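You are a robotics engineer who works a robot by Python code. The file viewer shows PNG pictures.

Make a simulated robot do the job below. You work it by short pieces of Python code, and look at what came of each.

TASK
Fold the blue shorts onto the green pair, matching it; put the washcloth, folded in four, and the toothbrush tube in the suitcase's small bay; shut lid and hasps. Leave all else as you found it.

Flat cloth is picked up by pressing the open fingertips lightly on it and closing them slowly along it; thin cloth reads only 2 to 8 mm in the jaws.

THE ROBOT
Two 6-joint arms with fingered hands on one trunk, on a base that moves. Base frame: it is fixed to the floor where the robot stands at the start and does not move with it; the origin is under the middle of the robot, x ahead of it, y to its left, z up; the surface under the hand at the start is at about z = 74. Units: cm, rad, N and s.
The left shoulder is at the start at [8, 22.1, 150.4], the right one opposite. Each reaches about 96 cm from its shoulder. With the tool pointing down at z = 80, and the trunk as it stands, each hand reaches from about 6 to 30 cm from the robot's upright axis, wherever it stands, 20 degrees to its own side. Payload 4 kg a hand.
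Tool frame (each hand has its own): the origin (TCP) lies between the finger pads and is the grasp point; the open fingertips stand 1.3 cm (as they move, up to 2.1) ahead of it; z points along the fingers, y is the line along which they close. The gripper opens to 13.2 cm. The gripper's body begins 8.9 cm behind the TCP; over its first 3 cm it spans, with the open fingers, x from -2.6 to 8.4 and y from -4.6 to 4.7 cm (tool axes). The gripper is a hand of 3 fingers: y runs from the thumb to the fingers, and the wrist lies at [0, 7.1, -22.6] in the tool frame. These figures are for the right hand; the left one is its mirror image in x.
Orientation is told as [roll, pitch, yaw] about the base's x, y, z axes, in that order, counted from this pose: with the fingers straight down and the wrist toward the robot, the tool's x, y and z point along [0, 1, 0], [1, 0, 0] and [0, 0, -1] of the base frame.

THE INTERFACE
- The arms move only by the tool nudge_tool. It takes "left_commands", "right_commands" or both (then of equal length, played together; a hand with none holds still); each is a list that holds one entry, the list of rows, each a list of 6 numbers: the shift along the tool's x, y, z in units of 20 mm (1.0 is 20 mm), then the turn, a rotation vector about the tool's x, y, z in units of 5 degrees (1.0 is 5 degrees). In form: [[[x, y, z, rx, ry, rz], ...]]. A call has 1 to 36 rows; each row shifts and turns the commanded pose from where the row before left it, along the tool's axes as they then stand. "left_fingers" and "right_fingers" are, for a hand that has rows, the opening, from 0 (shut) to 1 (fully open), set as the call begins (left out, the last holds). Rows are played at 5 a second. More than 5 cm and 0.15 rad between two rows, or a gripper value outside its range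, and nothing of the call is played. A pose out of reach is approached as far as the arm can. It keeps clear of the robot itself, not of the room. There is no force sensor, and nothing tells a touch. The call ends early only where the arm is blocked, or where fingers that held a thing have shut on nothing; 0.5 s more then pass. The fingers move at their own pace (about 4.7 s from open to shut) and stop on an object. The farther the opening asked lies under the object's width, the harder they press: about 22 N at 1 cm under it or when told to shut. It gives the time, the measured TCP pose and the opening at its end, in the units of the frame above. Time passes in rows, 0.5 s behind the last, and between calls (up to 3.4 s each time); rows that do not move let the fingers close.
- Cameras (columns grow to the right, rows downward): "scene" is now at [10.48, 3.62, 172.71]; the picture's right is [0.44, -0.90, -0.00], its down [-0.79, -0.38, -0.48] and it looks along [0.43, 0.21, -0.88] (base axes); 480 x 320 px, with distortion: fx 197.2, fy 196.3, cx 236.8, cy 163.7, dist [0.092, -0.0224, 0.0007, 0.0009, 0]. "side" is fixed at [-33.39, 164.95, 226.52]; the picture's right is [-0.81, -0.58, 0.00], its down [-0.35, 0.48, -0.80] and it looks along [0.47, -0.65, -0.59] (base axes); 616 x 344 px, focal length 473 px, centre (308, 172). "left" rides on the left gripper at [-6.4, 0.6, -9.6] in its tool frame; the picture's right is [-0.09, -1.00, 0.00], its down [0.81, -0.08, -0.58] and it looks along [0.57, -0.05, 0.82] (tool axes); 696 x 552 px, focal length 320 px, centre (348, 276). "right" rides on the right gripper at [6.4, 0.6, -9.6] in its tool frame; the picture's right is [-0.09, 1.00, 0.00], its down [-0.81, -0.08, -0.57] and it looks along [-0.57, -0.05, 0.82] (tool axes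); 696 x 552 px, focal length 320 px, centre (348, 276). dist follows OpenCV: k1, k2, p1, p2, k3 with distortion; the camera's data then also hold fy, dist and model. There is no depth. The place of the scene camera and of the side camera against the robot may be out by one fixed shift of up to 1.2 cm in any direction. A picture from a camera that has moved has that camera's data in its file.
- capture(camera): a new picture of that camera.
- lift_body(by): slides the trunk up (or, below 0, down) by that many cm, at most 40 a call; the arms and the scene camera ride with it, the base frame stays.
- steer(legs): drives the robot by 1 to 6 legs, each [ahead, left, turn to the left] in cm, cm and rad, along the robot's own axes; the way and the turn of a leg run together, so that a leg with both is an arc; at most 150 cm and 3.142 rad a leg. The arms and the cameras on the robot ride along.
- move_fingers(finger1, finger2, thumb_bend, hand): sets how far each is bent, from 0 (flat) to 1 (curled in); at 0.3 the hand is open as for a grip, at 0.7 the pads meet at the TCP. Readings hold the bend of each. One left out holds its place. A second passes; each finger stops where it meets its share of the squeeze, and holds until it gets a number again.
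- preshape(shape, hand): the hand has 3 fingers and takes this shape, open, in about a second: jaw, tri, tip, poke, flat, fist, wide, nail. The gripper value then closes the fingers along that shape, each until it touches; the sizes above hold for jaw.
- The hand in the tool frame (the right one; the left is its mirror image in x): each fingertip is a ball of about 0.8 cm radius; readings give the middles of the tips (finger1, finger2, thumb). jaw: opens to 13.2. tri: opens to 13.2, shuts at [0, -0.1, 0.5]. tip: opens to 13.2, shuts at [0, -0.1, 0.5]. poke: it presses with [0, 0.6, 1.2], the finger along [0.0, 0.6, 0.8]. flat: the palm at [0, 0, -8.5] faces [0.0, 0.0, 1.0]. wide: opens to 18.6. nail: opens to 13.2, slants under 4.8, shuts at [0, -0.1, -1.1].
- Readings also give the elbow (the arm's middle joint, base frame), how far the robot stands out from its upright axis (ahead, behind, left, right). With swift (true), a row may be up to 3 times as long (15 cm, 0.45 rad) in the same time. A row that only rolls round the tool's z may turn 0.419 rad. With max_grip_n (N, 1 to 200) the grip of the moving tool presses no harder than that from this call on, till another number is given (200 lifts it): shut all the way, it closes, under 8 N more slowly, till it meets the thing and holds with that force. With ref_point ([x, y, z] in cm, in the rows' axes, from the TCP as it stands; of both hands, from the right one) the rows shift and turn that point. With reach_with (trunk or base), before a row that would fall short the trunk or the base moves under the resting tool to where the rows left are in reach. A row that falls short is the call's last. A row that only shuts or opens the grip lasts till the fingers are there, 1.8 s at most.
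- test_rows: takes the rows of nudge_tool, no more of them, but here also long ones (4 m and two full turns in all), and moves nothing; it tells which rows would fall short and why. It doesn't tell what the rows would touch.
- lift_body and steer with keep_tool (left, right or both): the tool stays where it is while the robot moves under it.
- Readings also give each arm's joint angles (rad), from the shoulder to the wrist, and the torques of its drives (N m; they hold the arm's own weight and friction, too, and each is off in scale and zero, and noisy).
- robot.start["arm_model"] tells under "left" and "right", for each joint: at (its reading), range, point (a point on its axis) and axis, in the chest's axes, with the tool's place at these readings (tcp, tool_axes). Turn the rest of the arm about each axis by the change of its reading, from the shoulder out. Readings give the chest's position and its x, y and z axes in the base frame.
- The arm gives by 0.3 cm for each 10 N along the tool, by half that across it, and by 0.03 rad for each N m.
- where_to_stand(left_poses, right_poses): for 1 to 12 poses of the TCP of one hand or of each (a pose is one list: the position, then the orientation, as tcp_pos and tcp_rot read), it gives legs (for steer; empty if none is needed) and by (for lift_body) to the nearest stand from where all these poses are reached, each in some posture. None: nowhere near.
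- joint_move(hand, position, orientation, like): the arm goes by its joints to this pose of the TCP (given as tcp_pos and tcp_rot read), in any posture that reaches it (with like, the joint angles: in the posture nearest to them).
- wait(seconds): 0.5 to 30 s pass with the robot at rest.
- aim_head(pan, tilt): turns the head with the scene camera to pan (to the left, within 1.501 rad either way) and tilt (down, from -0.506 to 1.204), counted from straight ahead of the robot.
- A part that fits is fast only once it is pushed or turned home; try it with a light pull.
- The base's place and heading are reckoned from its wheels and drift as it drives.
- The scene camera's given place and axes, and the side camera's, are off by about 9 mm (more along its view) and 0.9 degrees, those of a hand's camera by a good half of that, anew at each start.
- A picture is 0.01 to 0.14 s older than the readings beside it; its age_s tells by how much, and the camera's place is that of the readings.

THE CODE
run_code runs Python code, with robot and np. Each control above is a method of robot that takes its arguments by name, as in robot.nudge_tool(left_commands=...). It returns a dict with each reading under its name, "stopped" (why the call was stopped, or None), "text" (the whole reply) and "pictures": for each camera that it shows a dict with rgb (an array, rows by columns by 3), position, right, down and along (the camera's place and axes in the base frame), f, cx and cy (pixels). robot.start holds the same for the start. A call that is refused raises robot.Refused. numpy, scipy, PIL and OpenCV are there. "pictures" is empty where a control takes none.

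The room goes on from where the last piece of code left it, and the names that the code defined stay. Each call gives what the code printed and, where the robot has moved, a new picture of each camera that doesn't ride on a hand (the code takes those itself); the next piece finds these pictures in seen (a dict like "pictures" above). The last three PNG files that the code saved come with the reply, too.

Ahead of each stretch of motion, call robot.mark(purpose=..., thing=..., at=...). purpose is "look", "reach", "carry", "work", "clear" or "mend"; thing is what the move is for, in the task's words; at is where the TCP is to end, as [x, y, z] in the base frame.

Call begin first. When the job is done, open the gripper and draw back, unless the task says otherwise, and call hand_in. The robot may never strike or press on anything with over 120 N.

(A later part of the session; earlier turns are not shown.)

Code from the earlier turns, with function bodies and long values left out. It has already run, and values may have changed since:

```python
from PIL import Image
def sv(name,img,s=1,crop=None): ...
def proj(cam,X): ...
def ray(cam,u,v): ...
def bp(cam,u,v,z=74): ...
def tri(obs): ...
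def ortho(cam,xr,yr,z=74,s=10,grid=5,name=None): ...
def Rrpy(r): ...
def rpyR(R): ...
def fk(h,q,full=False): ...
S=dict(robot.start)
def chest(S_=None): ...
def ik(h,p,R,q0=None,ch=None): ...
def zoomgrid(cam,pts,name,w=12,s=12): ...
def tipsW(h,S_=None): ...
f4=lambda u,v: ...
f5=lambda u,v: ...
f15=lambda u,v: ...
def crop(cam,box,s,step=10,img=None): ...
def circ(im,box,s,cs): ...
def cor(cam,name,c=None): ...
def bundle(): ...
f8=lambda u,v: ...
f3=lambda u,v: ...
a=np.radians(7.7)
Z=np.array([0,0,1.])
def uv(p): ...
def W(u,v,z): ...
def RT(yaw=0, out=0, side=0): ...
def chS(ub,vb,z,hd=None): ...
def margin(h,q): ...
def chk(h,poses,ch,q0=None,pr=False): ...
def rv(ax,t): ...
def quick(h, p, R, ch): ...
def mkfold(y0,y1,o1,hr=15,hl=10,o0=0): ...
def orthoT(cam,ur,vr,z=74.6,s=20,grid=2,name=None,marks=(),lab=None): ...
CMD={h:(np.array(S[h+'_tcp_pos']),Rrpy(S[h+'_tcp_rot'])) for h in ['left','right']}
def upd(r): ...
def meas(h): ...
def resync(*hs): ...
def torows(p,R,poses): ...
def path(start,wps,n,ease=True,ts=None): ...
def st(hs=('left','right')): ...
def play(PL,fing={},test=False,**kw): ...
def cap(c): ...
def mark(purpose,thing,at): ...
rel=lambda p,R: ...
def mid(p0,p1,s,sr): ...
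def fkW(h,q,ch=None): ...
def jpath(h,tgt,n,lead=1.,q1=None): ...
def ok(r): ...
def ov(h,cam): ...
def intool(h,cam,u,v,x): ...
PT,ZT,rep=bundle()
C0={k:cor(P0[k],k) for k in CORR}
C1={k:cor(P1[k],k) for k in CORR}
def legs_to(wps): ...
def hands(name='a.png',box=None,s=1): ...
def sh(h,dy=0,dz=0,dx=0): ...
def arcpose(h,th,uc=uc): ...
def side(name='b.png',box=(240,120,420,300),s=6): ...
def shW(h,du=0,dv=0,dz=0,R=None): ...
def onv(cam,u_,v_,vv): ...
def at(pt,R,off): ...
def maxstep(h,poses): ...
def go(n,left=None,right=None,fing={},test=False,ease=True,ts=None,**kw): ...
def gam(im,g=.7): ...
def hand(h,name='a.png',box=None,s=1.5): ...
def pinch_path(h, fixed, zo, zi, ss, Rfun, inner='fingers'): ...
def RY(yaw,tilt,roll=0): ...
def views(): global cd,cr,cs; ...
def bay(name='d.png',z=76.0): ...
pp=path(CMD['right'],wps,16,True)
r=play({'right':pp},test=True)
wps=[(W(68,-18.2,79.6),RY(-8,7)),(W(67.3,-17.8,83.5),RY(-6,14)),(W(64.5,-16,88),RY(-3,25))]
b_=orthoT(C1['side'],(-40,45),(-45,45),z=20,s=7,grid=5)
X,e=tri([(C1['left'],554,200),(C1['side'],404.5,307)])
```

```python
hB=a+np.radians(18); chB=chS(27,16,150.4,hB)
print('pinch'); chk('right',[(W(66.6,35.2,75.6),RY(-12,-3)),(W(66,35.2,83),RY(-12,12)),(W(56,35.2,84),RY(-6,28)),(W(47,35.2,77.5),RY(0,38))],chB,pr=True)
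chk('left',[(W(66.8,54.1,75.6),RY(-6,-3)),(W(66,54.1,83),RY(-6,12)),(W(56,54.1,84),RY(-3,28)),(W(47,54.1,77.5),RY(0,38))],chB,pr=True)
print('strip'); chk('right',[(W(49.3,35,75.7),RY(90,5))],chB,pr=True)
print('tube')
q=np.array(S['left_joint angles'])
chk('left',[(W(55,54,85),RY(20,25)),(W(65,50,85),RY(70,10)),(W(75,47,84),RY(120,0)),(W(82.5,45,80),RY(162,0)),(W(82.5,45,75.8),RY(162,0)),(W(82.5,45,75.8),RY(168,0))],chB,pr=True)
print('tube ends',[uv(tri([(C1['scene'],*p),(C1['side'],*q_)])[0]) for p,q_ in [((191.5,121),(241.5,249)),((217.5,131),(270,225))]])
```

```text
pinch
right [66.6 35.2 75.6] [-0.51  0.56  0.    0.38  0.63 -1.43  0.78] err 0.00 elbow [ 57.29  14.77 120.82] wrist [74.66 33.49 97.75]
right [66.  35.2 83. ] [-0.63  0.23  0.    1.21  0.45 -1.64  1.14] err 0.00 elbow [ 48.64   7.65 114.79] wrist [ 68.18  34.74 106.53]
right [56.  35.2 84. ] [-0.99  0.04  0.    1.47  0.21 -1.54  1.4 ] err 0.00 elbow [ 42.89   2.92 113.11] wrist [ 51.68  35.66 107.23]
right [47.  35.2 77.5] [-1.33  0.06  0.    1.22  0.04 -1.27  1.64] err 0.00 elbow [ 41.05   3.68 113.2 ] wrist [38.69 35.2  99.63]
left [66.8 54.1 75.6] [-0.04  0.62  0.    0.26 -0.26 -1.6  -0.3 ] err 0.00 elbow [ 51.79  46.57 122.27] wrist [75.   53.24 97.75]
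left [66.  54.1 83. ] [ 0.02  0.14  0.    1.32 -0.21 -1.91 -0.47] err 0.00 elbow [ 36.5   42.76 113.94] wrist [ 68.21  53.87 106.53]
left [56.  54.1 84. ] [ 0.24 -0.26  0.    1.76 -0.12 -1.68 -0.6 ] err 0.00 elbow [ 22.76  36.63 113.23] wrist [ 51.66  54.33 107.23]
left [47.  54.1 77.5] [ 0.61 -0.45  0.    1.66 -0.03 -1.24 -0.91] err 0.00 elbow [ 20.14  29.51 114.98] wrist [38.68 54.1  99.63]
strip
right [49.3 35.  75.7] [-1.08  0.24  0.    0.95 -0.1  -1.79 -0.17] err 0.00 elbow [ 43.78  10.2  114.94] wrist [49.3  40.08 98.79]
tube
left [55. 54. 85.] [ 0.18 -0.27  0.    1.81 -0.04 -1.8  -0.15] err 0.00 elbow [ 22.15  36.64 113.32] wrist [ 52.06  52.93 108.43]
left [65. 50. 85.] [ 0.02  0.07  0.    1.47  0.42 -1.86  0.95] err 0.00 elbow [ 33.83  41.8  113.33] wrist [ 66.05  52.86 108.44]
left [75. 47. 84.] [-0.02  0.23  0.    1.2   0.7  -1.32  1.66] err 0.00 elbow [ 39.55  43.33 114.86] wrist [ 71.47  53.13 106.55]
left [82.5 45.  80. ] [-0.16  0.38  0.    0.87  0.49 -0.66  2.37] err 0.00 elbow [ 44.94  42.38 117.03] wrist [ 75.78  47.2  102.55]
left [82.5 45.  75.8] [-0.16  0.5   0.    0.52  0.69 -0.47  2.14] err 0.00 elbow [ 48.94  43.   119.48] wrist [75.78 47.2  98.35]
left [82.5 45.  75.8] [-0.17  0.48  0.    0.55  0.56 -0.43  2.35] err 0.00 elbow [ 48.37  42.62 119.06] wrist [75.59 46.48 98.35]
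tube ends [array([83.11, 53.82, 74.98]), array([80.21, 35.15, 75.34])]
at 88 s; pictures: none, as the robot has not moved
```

```python
def basepose(): x,y,h=S['robot x, y, heading']; return np.array([x,y,0]),h
def relto(pose,ub,vb,hd):
    b,h=basepose(); M=rv(Z,h-hd); return (b+M@(pose[0]-W(ub,vb,0)),M@pose[1])
Bst=(28.5,16,hB)
pr0=relto((W(66,35.0,82.5),RY(-12,14)),*Bst); pl0=relto((W(66,54.3,82.5),RY(-6,14)),*Bst)
print(uv(pr0[0]),uv(pl0[0]))
wr=[(W(61,-2,88),RY(-12,27)),pr0]; wl=[mid(CMD['left'],pl0,.5,.5),pl0]
r=go(20,left=wl,right=wr,ts=[0,1,2.8],test=True)
if ok(r):
    mark('reach','washcloth',W(66.6,35.2,75.6)); go(20,left=wl,right=wr,ts=[0,1,2.8],fing={'left':3.6,'right':3.6})
    cs=cap('scene'); Image.fromarray(gam(orthoT(cs,(44,80),(-52,-2),z=76.5,s=22))).save('c.png')
    r=upd(robot.steer(legs=legs_to([Bst]))); resync(); st()
    Cc=hands()
    a_=orthoT(Cc['left'],(50,80),(42,66),z=74.7,s=26,marks=[uv(PT[k]) for k in PT]); b_=orthoT(Cc['right'],(50,80),(24,48),z=74.7,s=26,marks=[uv(PT[k]) for k in PT])
    Image.fromarray(gam(np.hstack([a_,b_]))).save('b.png')
```

```text
[59.12 27.08 82.5 ] [64.95 45.48 82.5 ]
every row is in reach
left fingertips at the last pose, as now bent (base frame): [[61.3, 51.7, 82.9], [62.0, 54.0, 82.9], [55.0, 54.7, 81.3]]
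right fingertips at the last pose, as now bent (base frame): [[58.1, 34.9, 82.7], [57.2, 32.7, 82.7], [52.5, 35.9, 81.5]]
left uvz [64.96 45.48 82.56] cmd err [ 0.01 -0.    0.06] rot err [-0.16 -0.17  0.25] w 3.54 q [0.068, 0.086, 0.0, 1.388, -0.209, -1.873, -0.499] 
   tips [[66.9, 43.34, 82.7], [67.93, 45.51, 82.64], [62.64, 46.44, 81.48]] tq [-0.2, 8.53, -0.54, 8.28, -0.15, -0.23, -0.05]
right uvz [59.14 27.19 82.54] cmd err [0.01 0.11 0.04] rot err [-0.18 -0.15  0.06] w 3.62 q [-0.688, 0.209, 0.0, 1.23, 0.419, -1.607, 1.183] 
   tips [[62.02, 26.96, 82.7], [60.84, 24.79, 82.59], [56.9, 28.42, 81.52]] tq [0.56, 14.26, 0.43, 6.94, 0.12, -0.23, -0.14]
base [14.76, 22.46, 0.142] chest z 150.38 t 92.5 stopped None
left uvz [65.76 54.46 82.52] cmd err [0. 0. 0.] rot err [0. 0. 0.] w 3.54 q [0.068, 0.087, 0.0, 1.388, -0.209, -1.873, -0.499] 
   tips [[68.26, 53.01, 82.66], [68.58, 55.4, 82.6], [63.26, 54.67, 81.44]] tq [-0.7, 7.37, 0.13, 8.3, -0.16, -0.3, 0.01]
right uvz [65.84 35.21 82.46] cmd err [0. 0. 0.] rot err [0. 0. 0.] w 3.62 q [-0.682, 0.211, 0.0, 1.227, 0.421, -1.609, 1.18] 
   tips [[68.66, 35.87, 82.6], [68.19, 33.44, 82.49], [63.33, 35.69, 81.46]] tq [-0.03, 12.71, -0.08, 6.54, 0.24, -0.14, -0.09]
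base [25.54, 19.33, 0.448] chest z 150.38 t 94.4 stopped None
at 94 s; pictures: scene, side, c.png, a.png, b.png
```

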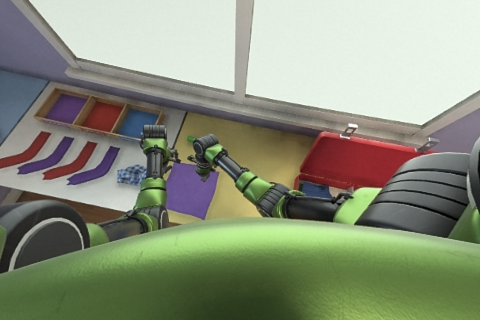

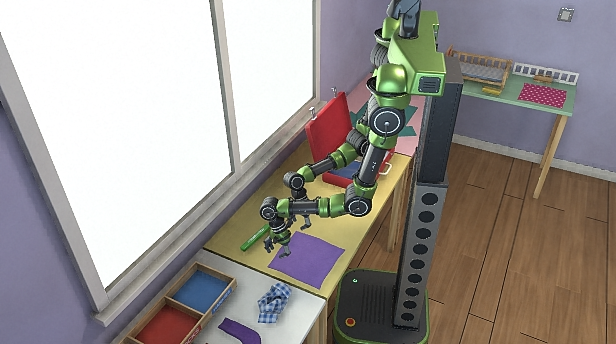

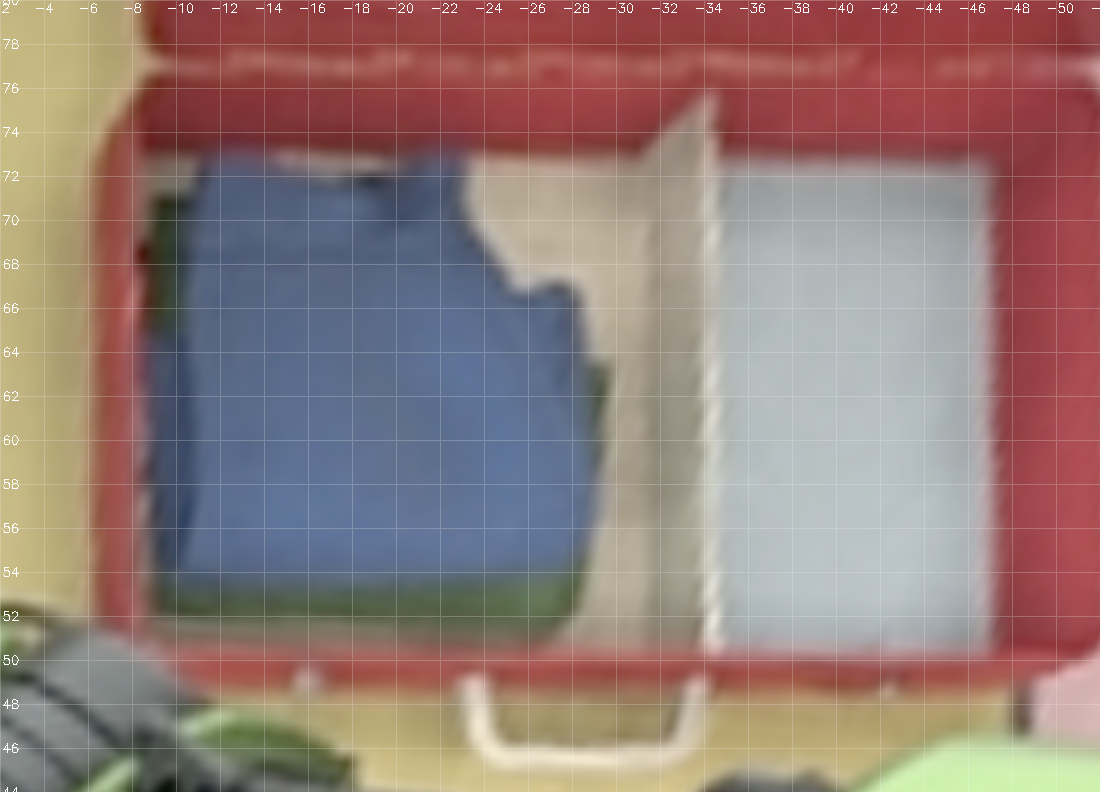

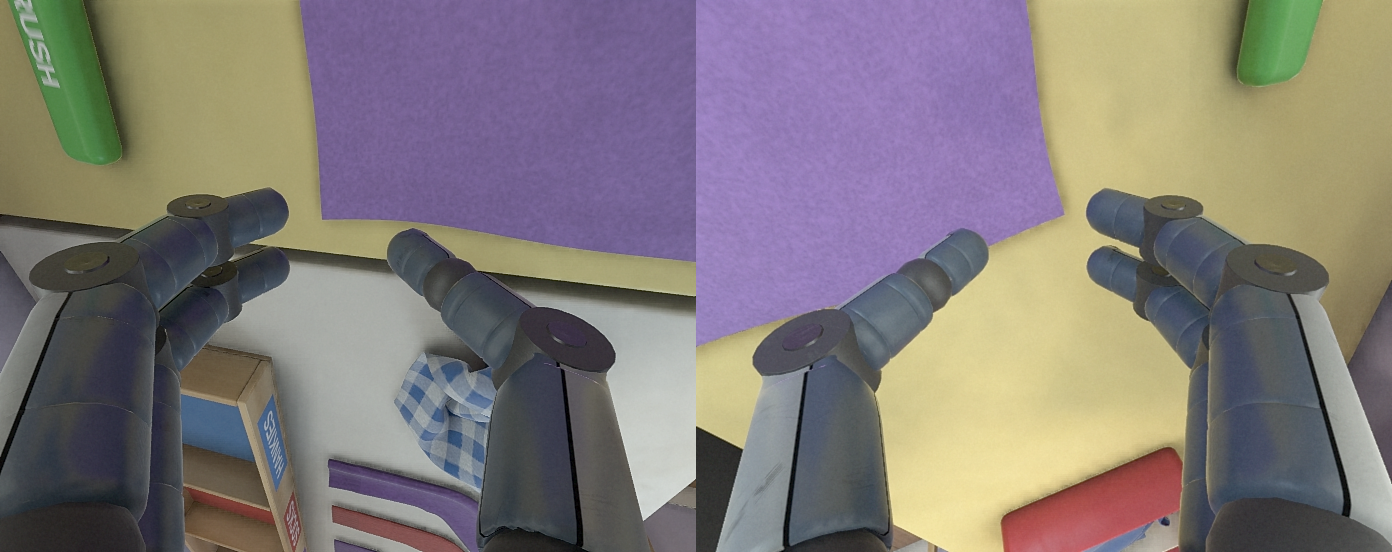

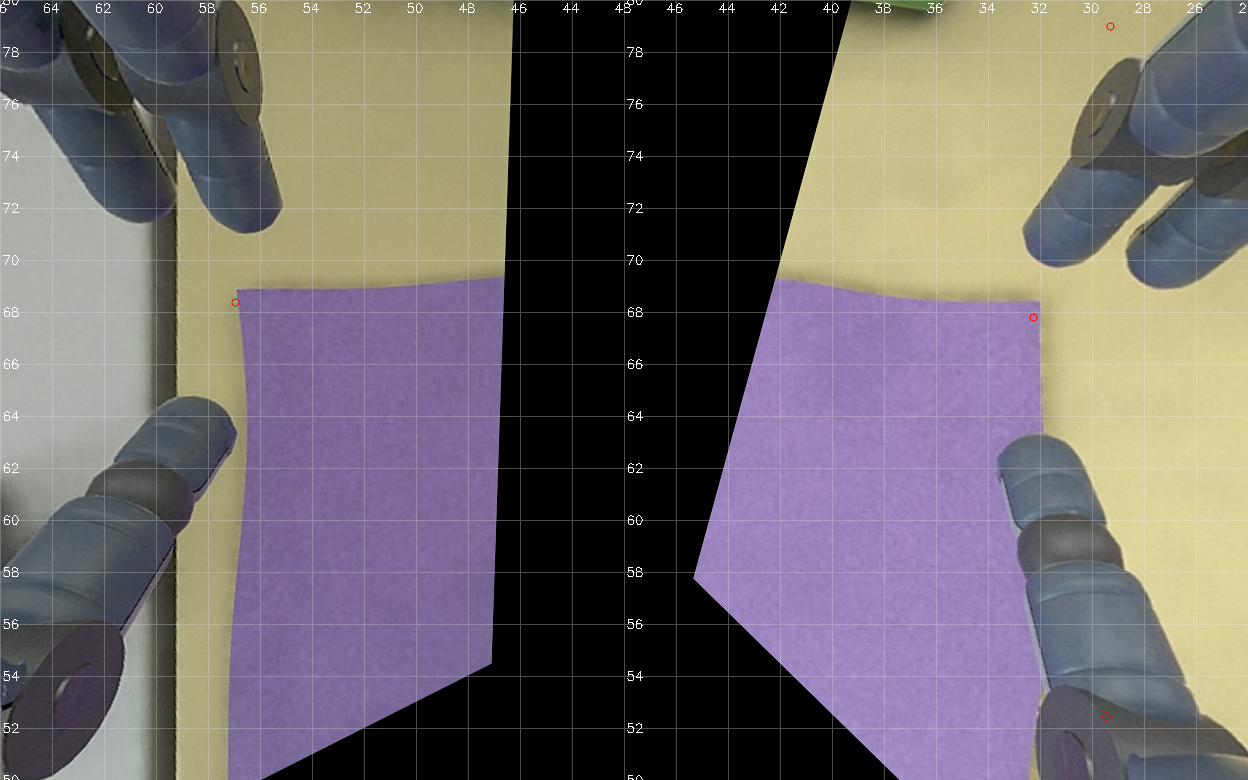

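```python
print(S['left_fingertips'],S['right_fingertips'])
gL=at(W(69.75,54.0,74.98),RY(0,-2),[0,2.55,.52]); gR=at(W(69.3,34.7,74.98),RY(-5,-2),[0,2.55,.52])
wl=[(gL[0]+W(-.2,0,2.2),RY(-2,3)),gL]; wr=[(gR[0]+W(-.2,0,2.2),RY(-7,3)),gR]
chk('left',wl,chest(),pr=True);chk('right',wr,chest(),pr=True)
r=go(12,left=wl,right=wr,ts=[0,1,1.9],test=True)
if ok(r):
    mark('reach','washcloth',gR[0]); go(12,left=wl,right=wr,ts=[0,1,1.9]); Cc=hands(box=(170,110,530,380),s=2)
```

```text
[[-1.2, 2.58, 0.51], [1.21, 2.65, 0.59], [-0.03, -2.7, 0.43]] [[1.22, 2.58, 0.49], [-1.25, 2.59, 0.61], [-0.03, -2.72, 0.36]]
left [67.02 54.   77.79] [ 0.01  0.32  0.    0.89 -0.22 -1.83 -0.35] err 0.00 elbow [ 43.74  43.97 116.08] wrist [ 72.9   53.8  100.68]
left [67.22 54.   75.59] [ 0.    0.52  0.    0.48 -0.21 -1.7  -0.26] err 0.00 elbow [ 49.78  45.76 119.7 ] wrist [75.08 54.   97.88]
right [66.58 34.92 77.79] [-0.58  0.38  0.    0.81  0.54 -1.57  0.91] err 0.00 elbow [ 53.45  10.55 116.94] wrist [ 72.42  34.21 100.68]
right [66.78 34.92 75.59] [-0.55  0.58  0.    0.36  0.58 -1.45  0.72] err 0.00 elbow [ 58.09  15.01 121.14] wrist [74.61 34.24 97.88]
every row is in reach
left fingertips at the last pose, as now bent (base frame): [[62.0, 61.7, 75.0], [61.7, 64.0, 74.9], [56.6, 62.1, 75.3]]
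right fingertips at the last pose, as now bent (base frame): [[63.9, 44.9, 75.1], [64.0, 42.5, 75.0], [58.7, 43.4, 75.3]]
left uvz [67.15 53.97 75.64] cmd err [-0.07 -0.03  0.05] rot err [-0.16 -0.13 -0.07] w 3.59 q [0.0, 0.48, 0.0, 0.555, -0.208, -1.737, -0.272] 
   tips [[69.71, 52.76, 75.05], [69.78, 55.17, 74.96], [64.43, 53.94, 75.3]] tq [0.06, 12.11, -1.02, 5.87, -0.09, -0.51, -0.08]
right uvz [66.75 34.99 75.6 ] cmd err [-0.03  0.07  0.01] rot err [ 0.23 -0.1  -0.01] w 3.65 q [-0.55, 0.529, 0.0, 0.464, 0.576, -1.485, 0.747] 
   tips [[69.41, 35.99, 75.03], [69.2, 33.52, 74.9], [64.03, 35.2, 75.33]] tq [0.16, 17.69, 0.2, 4.06, 0.24, -0.33, -0.11]
base [25.54, 19.33, 0.448] chest z 150.39 t 97.3 stopped None
at 97 s; pictures: scene, side, a.png
```

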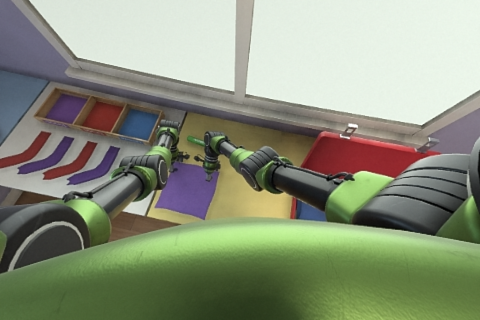

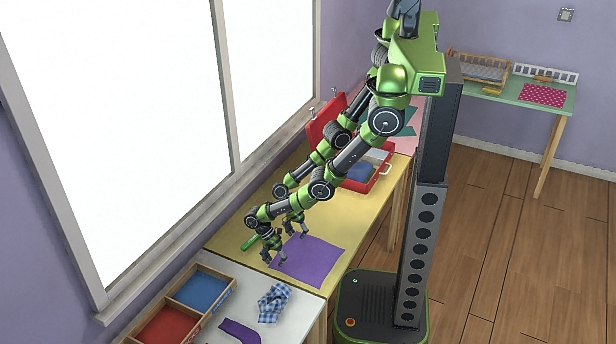

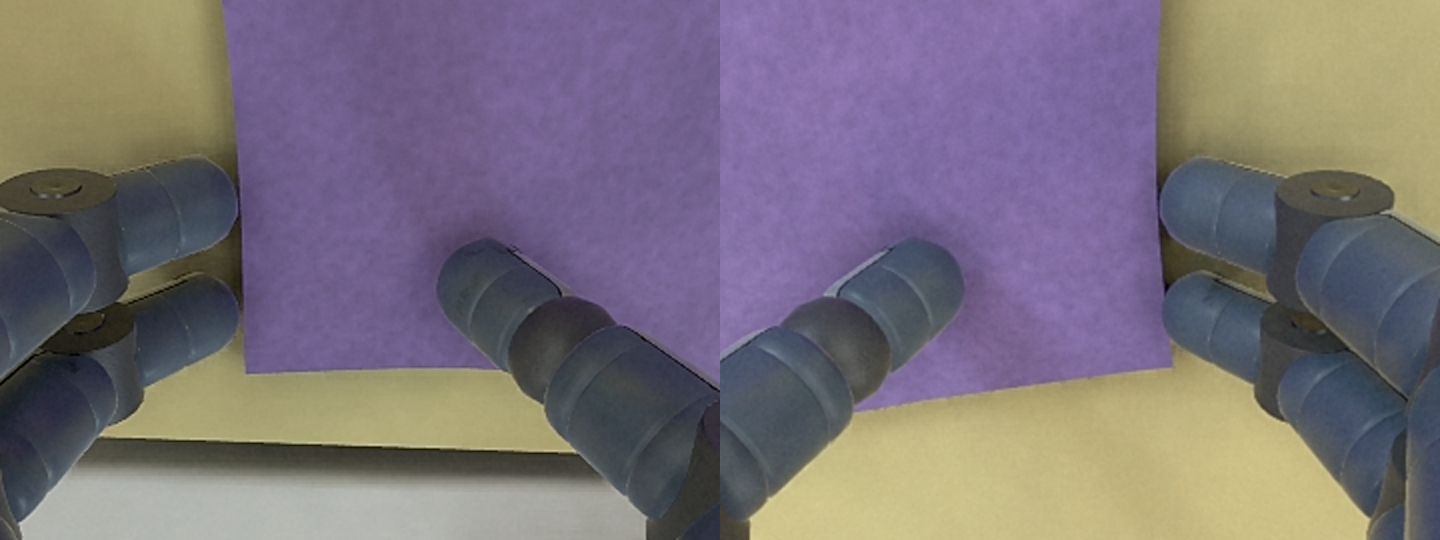

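```python
def close_rows(h,sgn,dy,dz):
    p,R=CMD[h]; yv=R[:,1].copy(); yv[2]=0; yv/=np.linalg.norm(yv)
    return [(p+yv*sgn*d+Z*z_,R) for d,z_ in zip(dy,dz)]
dy=[.3,.6,.9,1.2,1.45,1.5,1.5]; dz=[-.08,-.1,-.13,-.18,-.24,-.26,-.26]
PL={h:close_rows(h,-1,dy,dz) for h in ['left','right']}
mark('work','washcloth',PL['right'][-1][0])
play(PL,fing={'left':0,'right':0}); print(S['left_fingertips'],S['right_fingertips'],S['left_bend'],S['right_bend'])
Cc=hands(box=(170,110,530,380),s=2)
```

```text
left uvz [65.87 54.   75.67] cmd err [0.15 0.   0.34] rot err [-0.14 -0.24 -0.07] w 0.0 q [0.01, 0.412, 0.0, 0.668, -0.216, -1.778, -0.293] 
   tips [[66.5, 52.83, 74.88], [66.31, 55.23, 74.96], [64.37, 53.98, 75.3]] tq [0.69, 7.79, -0.58, 3.79, -0.14, -0.5, -0.02]
right uvz [65.36 35.13 75.6 ] cmd err [0.07 0.08 0.27] rot err [ 0.23 -0.1  -0.01] w 0.19 q [-0.574, 0.48, 0.0, 0.552, 0.588, -1.506, 0.787] 
   tips [[66.44, 36.23, 74.94], [65.73, 33.95, 74.86], [63.77, 35.33, 75.24]] tq [-1.09, 12.12, -0.25, 3.29, 0.24, -0.3, -0.1]
base [25.55, 19.33, 0.448] chest z 150.39 t 99.3 stopped None
[[-1.17, 0.66, 0.77], [1.23, 0.46, 0.69], [-0.02, -1.49, 0.42]] [[1.19, 1.0, 0.63], [-1.15, 0.5, 0.72], [0.06, -1.59, 0.41]] [0.69, 0.71, 0.67] [0.68, 0.71, 0.67]
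at 99 s; pictures: scene, side, a.png
```

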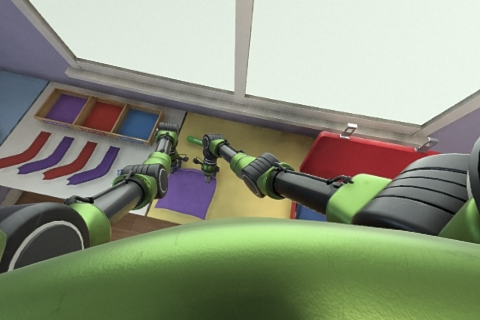

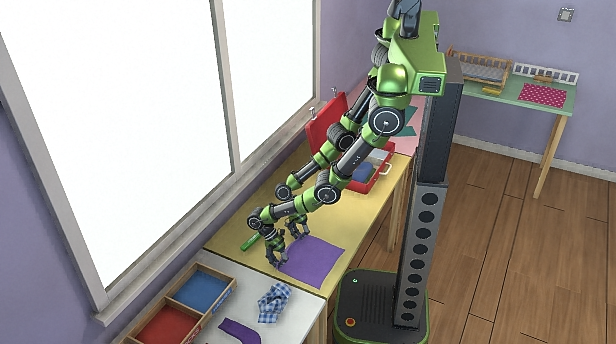

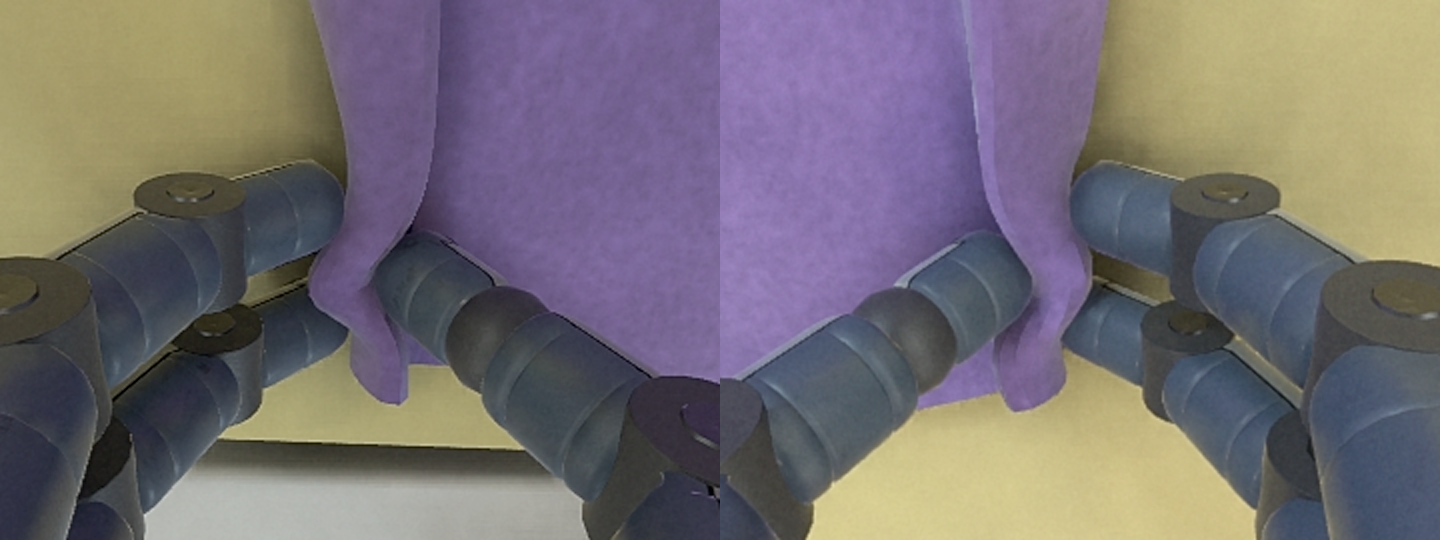

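```python
def warc(h,th):
    v,y0,u0={'left':(54.1,0,65.7),'right':(35.1,-5,65.3)}[h]; u1=47.3
    t=np.radians(th); c=(u0+u1)/2; r=(u0-u1)/2
    out=np.interp(th,[0,30,60,90,180],[-2,14,24,30,33]); yaw=np.interp(th,[0,120,180],[y0,0,0])
    return (W(c+r*np.cos(t),v+th/180*{'left':.3,'right':.3}[h],75.6+8.2*np.sin(t)+th/180*.8),RY(yaw,out))
ths=[15,30,50,70,90,110,130,150,168]
wl=[warc('left',t) for t in ths]; wr=[warc('right',t) for t in ths]; print(uv(wl[-1][0]),uv(wr[-1][0]))
r=go(28,left=wl,right=wr,ts=[0]+ths,test=True)
if ok(r):
    mark('work','washcloth',wr[-1][0]); go(28,left=wl,right=wr,ts=[0]+ths)
    Cc=hands(); side('b.png',(255,200,375,305),10)
    a_=orthoT(Cc['left'],(36,64),(40,64),z=74.8,s=26); b_=orthoT(Cc['right'],(36,64),(26,50),z=74.8,s=26)
    Image.fromarray(gam(np.hstack([a_,b_]))).save('c.png')
```

```text
[47.5  54.38 78.05] [47.5  35.38 78.05]
left hand would fall short: row 20, 21, 22, 23, 24, 25, 26, 27 (row 20: the arm would meet the robot's body; short by 0.8 cm and 0.0 rad; the last pose is in reach with the trunk moved by 5.0 cm; with reach_with the robot looks for a place from which the rows are in reach)
left fingertips at the last pose, as now bent (base frame): [[40.7, 59.1, 77.9], [40.1, 61.5, 77.7], [38.8, 60.1, 77.1]]
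right fingertips at the last pose, as now bent (base frame): [[42.7, 42.7, 78.0], [43.0, 40.4, 77.9], [41.4, 41.3, 77.2]]
at 100 s; pictures: scene, side
```

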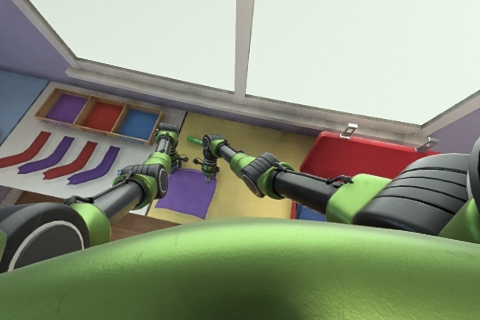

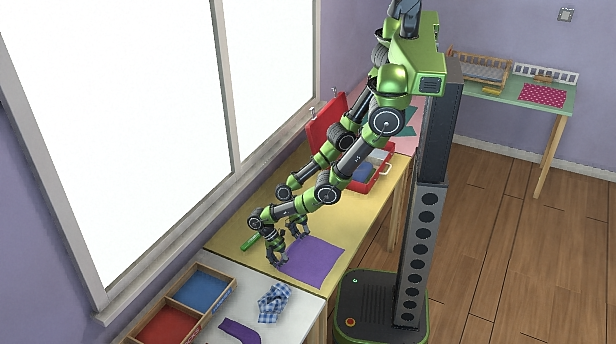

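```python
def warc(h,th):
    v,y0,u0={'left':(54.1,0,65.7),'right':(35.1,-5,65.3)}[h]; u1=47.2
    t=np.radians(th); c=(u0+u1)/2; r=(u0-u1)/2
    out=np.interp(th,[0,30,60,90,180],[-2,14,22,22,22] if h=='left' else [-2,14,23,27,30]); yaw=np.interp(th,[0,120,180],[y0,0,0])
    return (W(c+r*np.cos(t),v+th/180*.3,75.6+8.0*np.sin(t)+th/180*.5),RY(yaw,out,np.interp(th,[60,130],[0,4]) if h=='left' else 0))
wl=[warc('left',t) for t in ths]; wr=[warc('right',t) for t in ths]; print(uv(wl[-1][0]),uv(wr[-1][0]))
r=go(28,left=wl,right=wr,ts=[0]+ths,test=True)
if ok(r):
    mark('work','washcloth',wr[-1][0]); go(28,left=wl,right=wr,ts=[0]+ths)
    Cc=hands(); side('b.png',(255,200,375,305),10)
    a_=orthoT(Cc['left'],(36,64),(40,64),z=74.8,s=26); b_=orthoT(Cc['right'],(36,64),(26,50),z=74.8,s=26)
    Image.fromarray(gam(np.hstack([a_,b_]))).save('c.png')
```

```text
[47.4  54.38 77.73] [47.4  35.38 77.73]
every row is in reach
left fingertips at the last pose, as now bent (base frame): [[40.6, 59.2, 77.4], [39.9, 61.5, 77.4], [38.5, 60.1, 77.0]]
right fingertips at the last pose, as now bent (base frame): [[42.6, 42.7, 77.7], [42.9, 40.3, 77.6], [41.2, 41.3, 76.9]]
left uvz [47.27 54.31 77.8 ] cmd err [-0.13 -0.07  0.07] rot err [-0.1  -0.01 -0.06] w 0.03 q [0.379, -0.387, 0.0, 1.684, -0.241, -1.511, -0.614] 
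   tips [[47.97, 53.15, 77.51], [47.75, 55.49, 77.47], [46.4, 54.3, 77.09]] tq [0.48, 2.59, -0.74, 8.44, -0.53, 0.28, 0.08]
right uvz [47.24 35.45 77.8 ] cmd err [-0.16  0.07  0.07] rot err [ 0.22 -0.17  0.09] w 0.32 q [-1.269, 0.059, 0.0, 1.257, 0.183, -1.316, 1.532] 
   tips [[47.91, 36.73, 77.64], [48.03, 34.28, 77.6], [46.47, 35.35, 77.17]] tq [-0.06, 10.64, -0.06, 5.82, -0.03, -0.31, 0.05]
base [25.54, 19.33, 0.448] chest z 150.38 t 105.5 stopped None
at 106 s; pictures: scene, side, a.png, b.png, c.png
```

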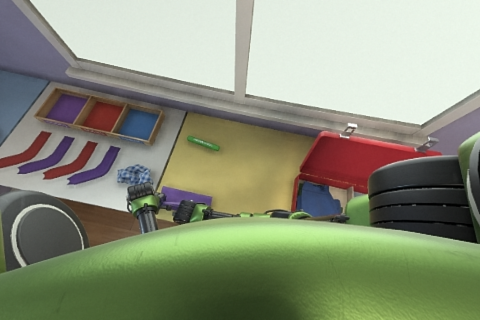

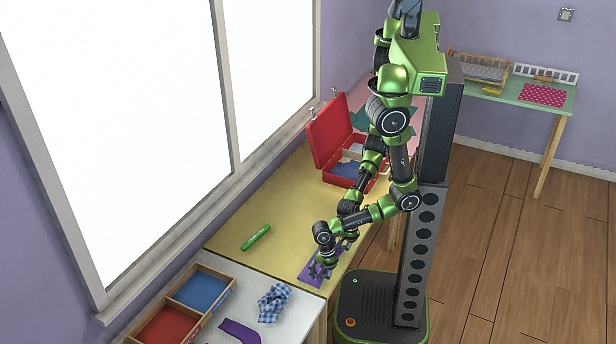

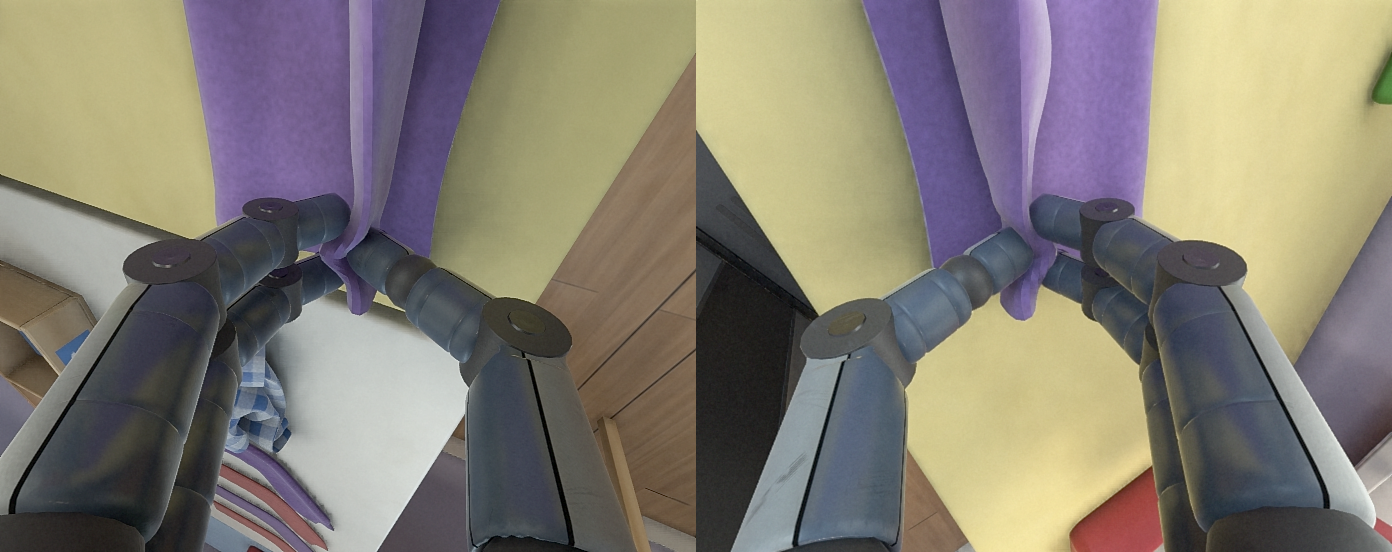

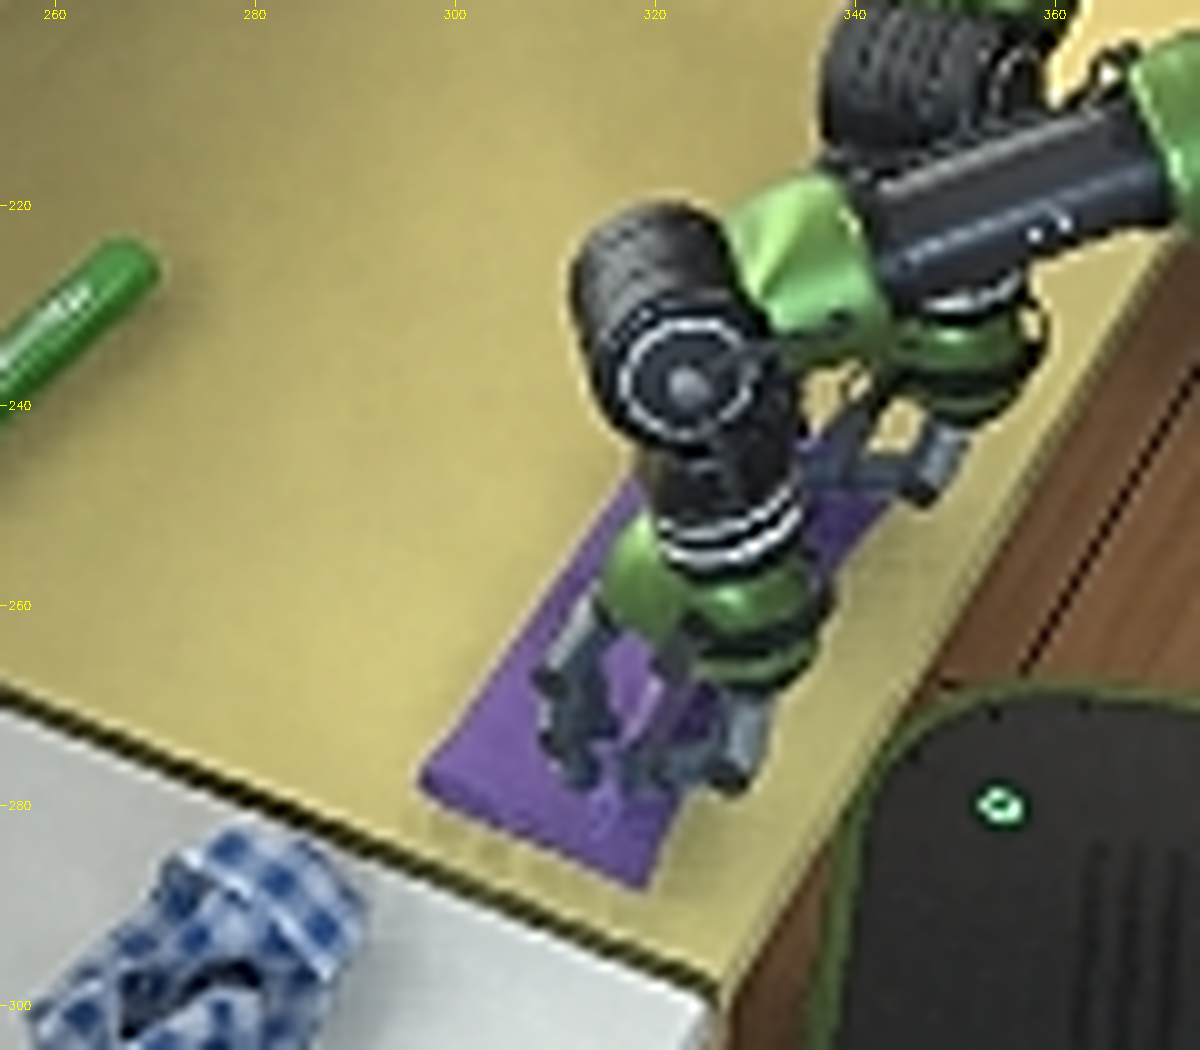

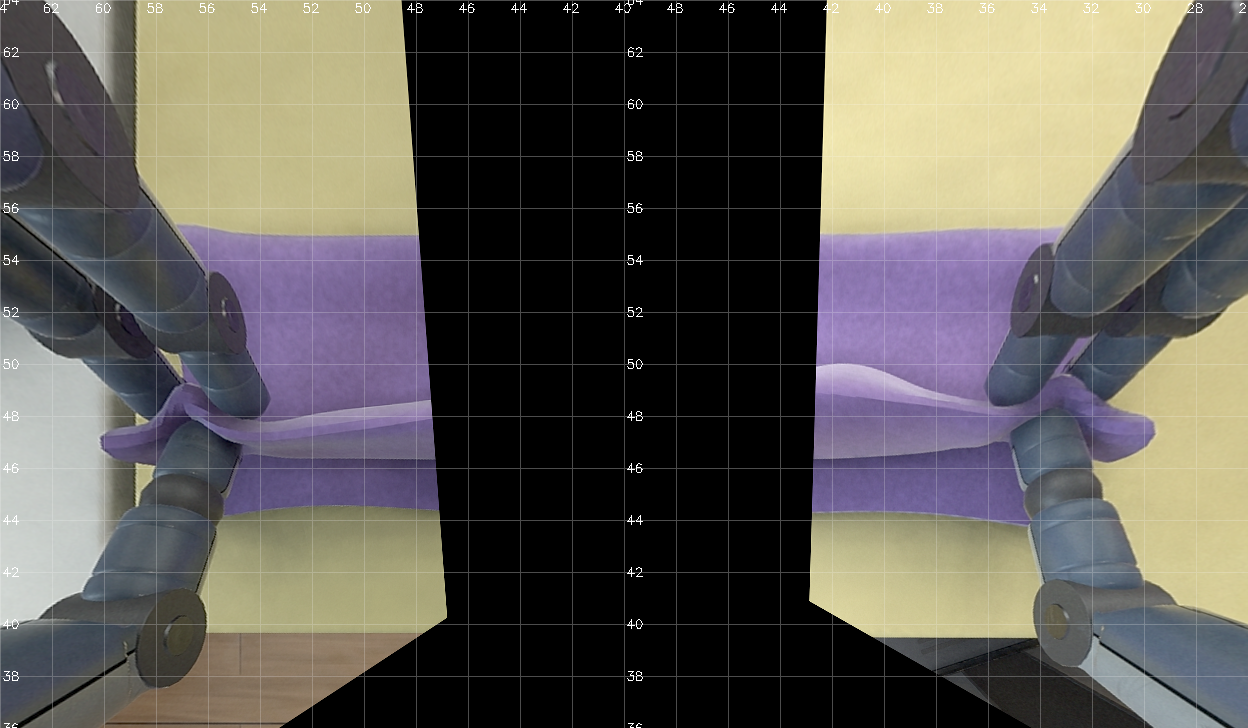

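```python
mark('work','washcloth',shW('right',1.1,0,-.5)[0])
go(4,left=[shW('left',1.1,0,-.4)],right=[shW('right',1.1,0,-.3)])
mark('clear','washcloth',shW('right',-1,0,5)[0])
wl=[shW('left',-.4,0,.4),shW('left',-1,0,3,RY(0,18,4)),shW('left',0,0,5.5,RY(0,18,4))]; wr=[shW('right',-.4,0,.5),shW('right',-1,0,3),shW('right',0,0,5.5,RY(8,20))]
r=go(12,left=wl,right=wr,ts=[0,5,9,12],ease=False,test=True)
if ok(r):
    go(12,left=wl,right=wr,ts=[0,5,9,12],ease=False,fing={'left':4,'right':4})
    Cc=hands(); side('b.png',(255,200,375,305),10)
    a_=orthoT(Cc['left'],(36,64),(40,64),z=75,s=26); b_=orthoT(Cc['right'],(36,64),(26,50),z=75,s=26)
    Image.fromarray(gam(np.hstack([a_,b_]))).save('c.png')
```

```text
left uvz [48.33 54.33 77.37] cmd err [-0.18 -0.05  0.04] rot err [-0.1  -0.01 -0.06] w 0.03 q [0.349, -0.363, 0.0, 1.655, -0.234, -1.513, -0.585] 
   tips [[49.02, 53.18, 77.08], [48.8, 55.52, 77.04], [47.45, 54.33, 76.66]] tq [0.87, 2.17, -0.42, 8.38, -0.5, 0.18, 0.17]
right uvz [48.34 35.44 77.49] cmd err [-0.15  0.06  0.06] rot err [ 0.27 -0.16  0.12] w 0.32 q [-1.239, 0.063, 0.0, 1.244, 0.185, -1.311, 1.503] 
   tips [[49.01, 36.72, 77.33], [49.14, 34.27, 77.29], [47.58, 35.34, 76.86]] tq [1.02, 9.28, -0.01, 5.82, -0.11, -0.5, -0.06]
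base [25.54, 19.33, 0.448] chest z 150.38 t 107.5 stopped None
every row is in reach
left fingertips at the last pose, as now bent (base frame): [[41.5, 59.3, 82.5], [40.9, 61.6, 82.5], [39.7, 60.2, 82.2]]
right fingertips at the last pose, as now bent (base frame): [[43.5, 42.9, 82.7], [44.2, 40.6, 82.6], [42.3, 41.3, 82.4]]
left uvz [48.38 54.39 82.89] cmd err [-0.12  0.01  0.06] rot err [ 0.19 -0.08 -0.02] w 3.97 q [0.302, -0.374, 0.0, 1.834, -0.269, -1.738, -0.588] 
   tips [[51.24, 53.25, 83.16], [51.23, 55.58, 83.34], [45.67, 54.49, 81.63]] tq [0.33, 1.49, -0.71, 8.4, -0.08, -0.18, 0.02]
right uvz [48.36 35.39 82.99] cmd err [-0.14  0.01  0.06] rot err [ 0.24 -0.05  0.08] w 4.05 q [-1.136, 0.017, 0.0, 1.48, 0.335, -1.585, 1.297] 
   tips [[51.05, 37.0, 83.52], [51.32, 34.56, 83.5], [45.77, 35.05, 81.59]] tq [0.56, 9.48, 0.02, 7.01, 0.1, -0.04, -0.17]
base [25.54, 19.33, 0.448] chest z 150.38 t 111.1 stopped None
at 111 s; pictures: scene, side, a.png, b.png, c.png
```

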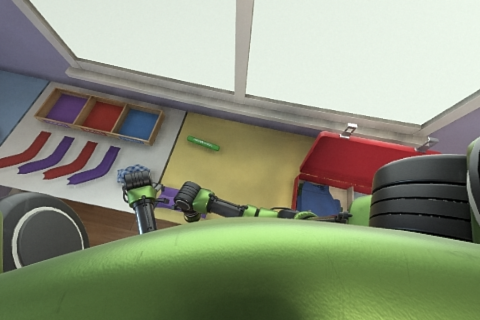

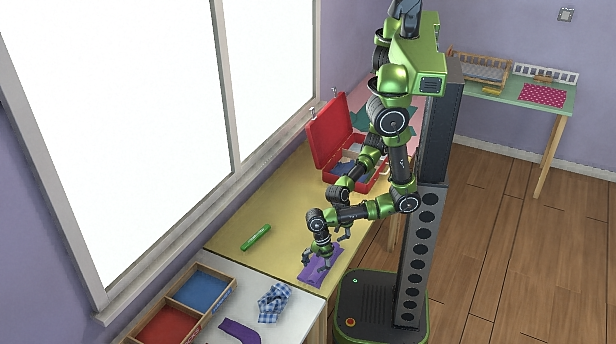

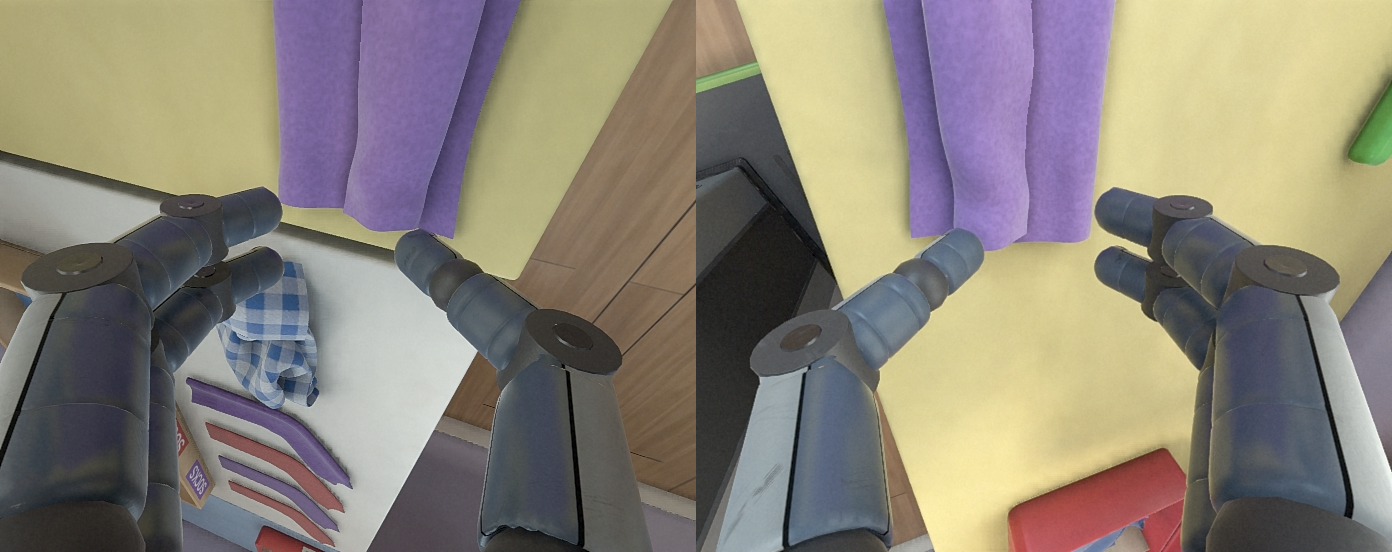

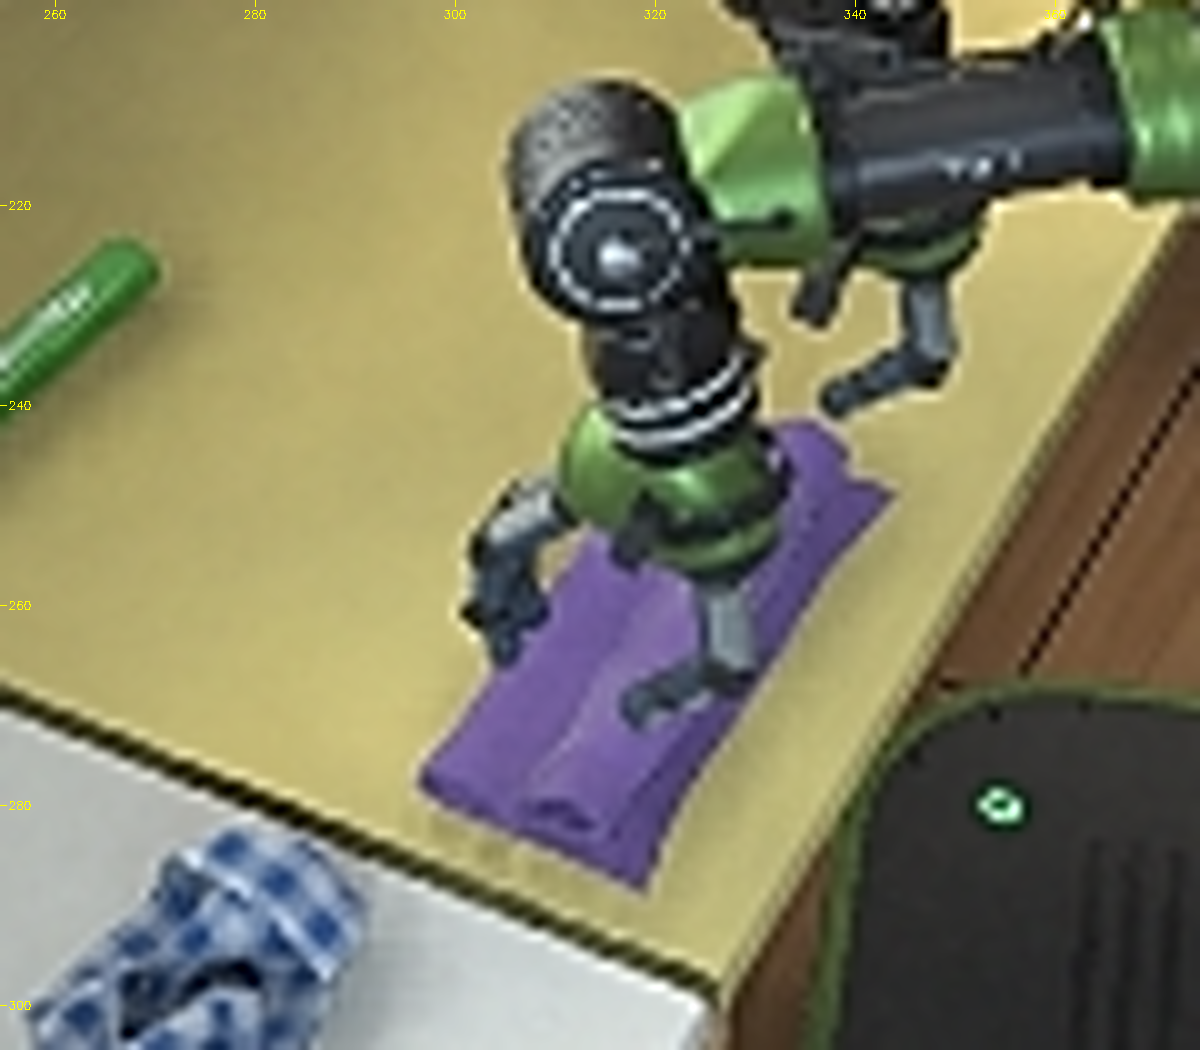

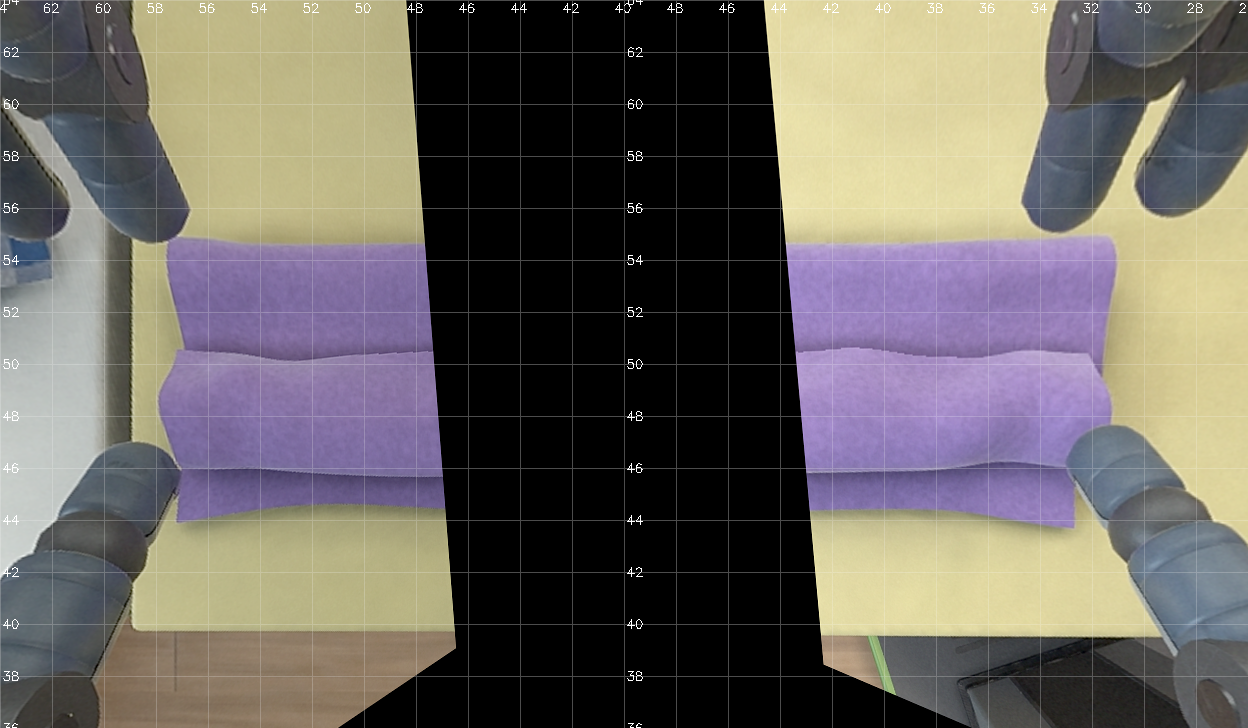

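```python
oT=[0,-2.95,.42]
RL,RR=RY(0,18,3),RY(8,18)
wl=[at(W(49.2,52.6,78.8),RL,oT),at(W(48.6,52.3,77.2),RL,oT),at(W(47.4,52.3,76.1),RL,oT),at(W(46.2,52.3,75.85),RL,oT),at(W(45.8,52.6,77.5),RL,oT),at(W(47,54,81),RL,oT)]
wr=[at(W(49.2,35.3,78.8),RR,oT),at(W(48.6,35.3,77.2),RR,oT),at(W(47.4,35.3,76.1),RR,oT),at(W(46.2,35.3,75.85),RR,oT),at(W(45.8,35.1,77.5),RR,oT),at(W(46.5,34,81),RY(14,16),oT)]
ts=[0,4,7,10,13,15.5,19]
r=go(19,left=wl,right=wr,ts=ts,ease=False,test=True)
if ok(r):
    mark('work','washcloth',wr[3][0]); go(19,left=wl,right=wr,ts=ts,ease=False)
    Cc=hands(); side('b.png',(255,200,375,305),10)
    a_=orthoT(Cc['left'],(36,64),(40,64),z=75,s=26); b_=orthoT(Cc['right'],(36,64),(26,50),z=75,s=26)
    Image.fromarray(gam(np.hstack([a_,b_]))).save('c.png')
```

```text
every row is in reach
left fingertips at the last pose, as now bent (base frame): [[44.9, 59.3, 82.7], [44.5, 61.7, 82.8], [39.3, 59.8, 81.1]]
right fingertips at the last pose, as now bent (base frame): [[46.2, 43.1, 82.6], [47.0, 40.9, 82.6], [41.4, 40.0, 81.1]]
left uvz [49.55 53.97 82.39] cmd err [-0.13 -0.01  0.08] rot err [-0.01 -0.11 -0.2 ] w 4.02 q [0.278, -0.346, 0.0, 1.799, -0.25, -1.749, -0.574] 
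   tips [[52.39, 52.81, 82.68], [52.4, 55.14, 82.82], [46.84, 54.07, 81.13]] tq [0.03, 2.39, -0.77, 7.85, -0.19, -0.2, 0.03]
right uvz [49.04 34.66 82.28] cmd err [-0.1   0.    0.06] rot err [-0.03  0.07  0.02] w 4.1 q [-1.073, 0.021, 0.0, 1.454, 0.382, -1.653, 1.138] 
   tips [[51.58, 36.55, 82.6], [52.1, 34.15, 82.59], [46.41, 34.03, 81.07]] tq [-0.03, 10.45, -0.75, 7.14, 0.14, -0.25, -0.16]
base [25.54, 19.33, 0.448] chest z 150.38 t 115.3 stopped None
at 115 s; pictures: scene, side, a.png, b.png, c.png
```

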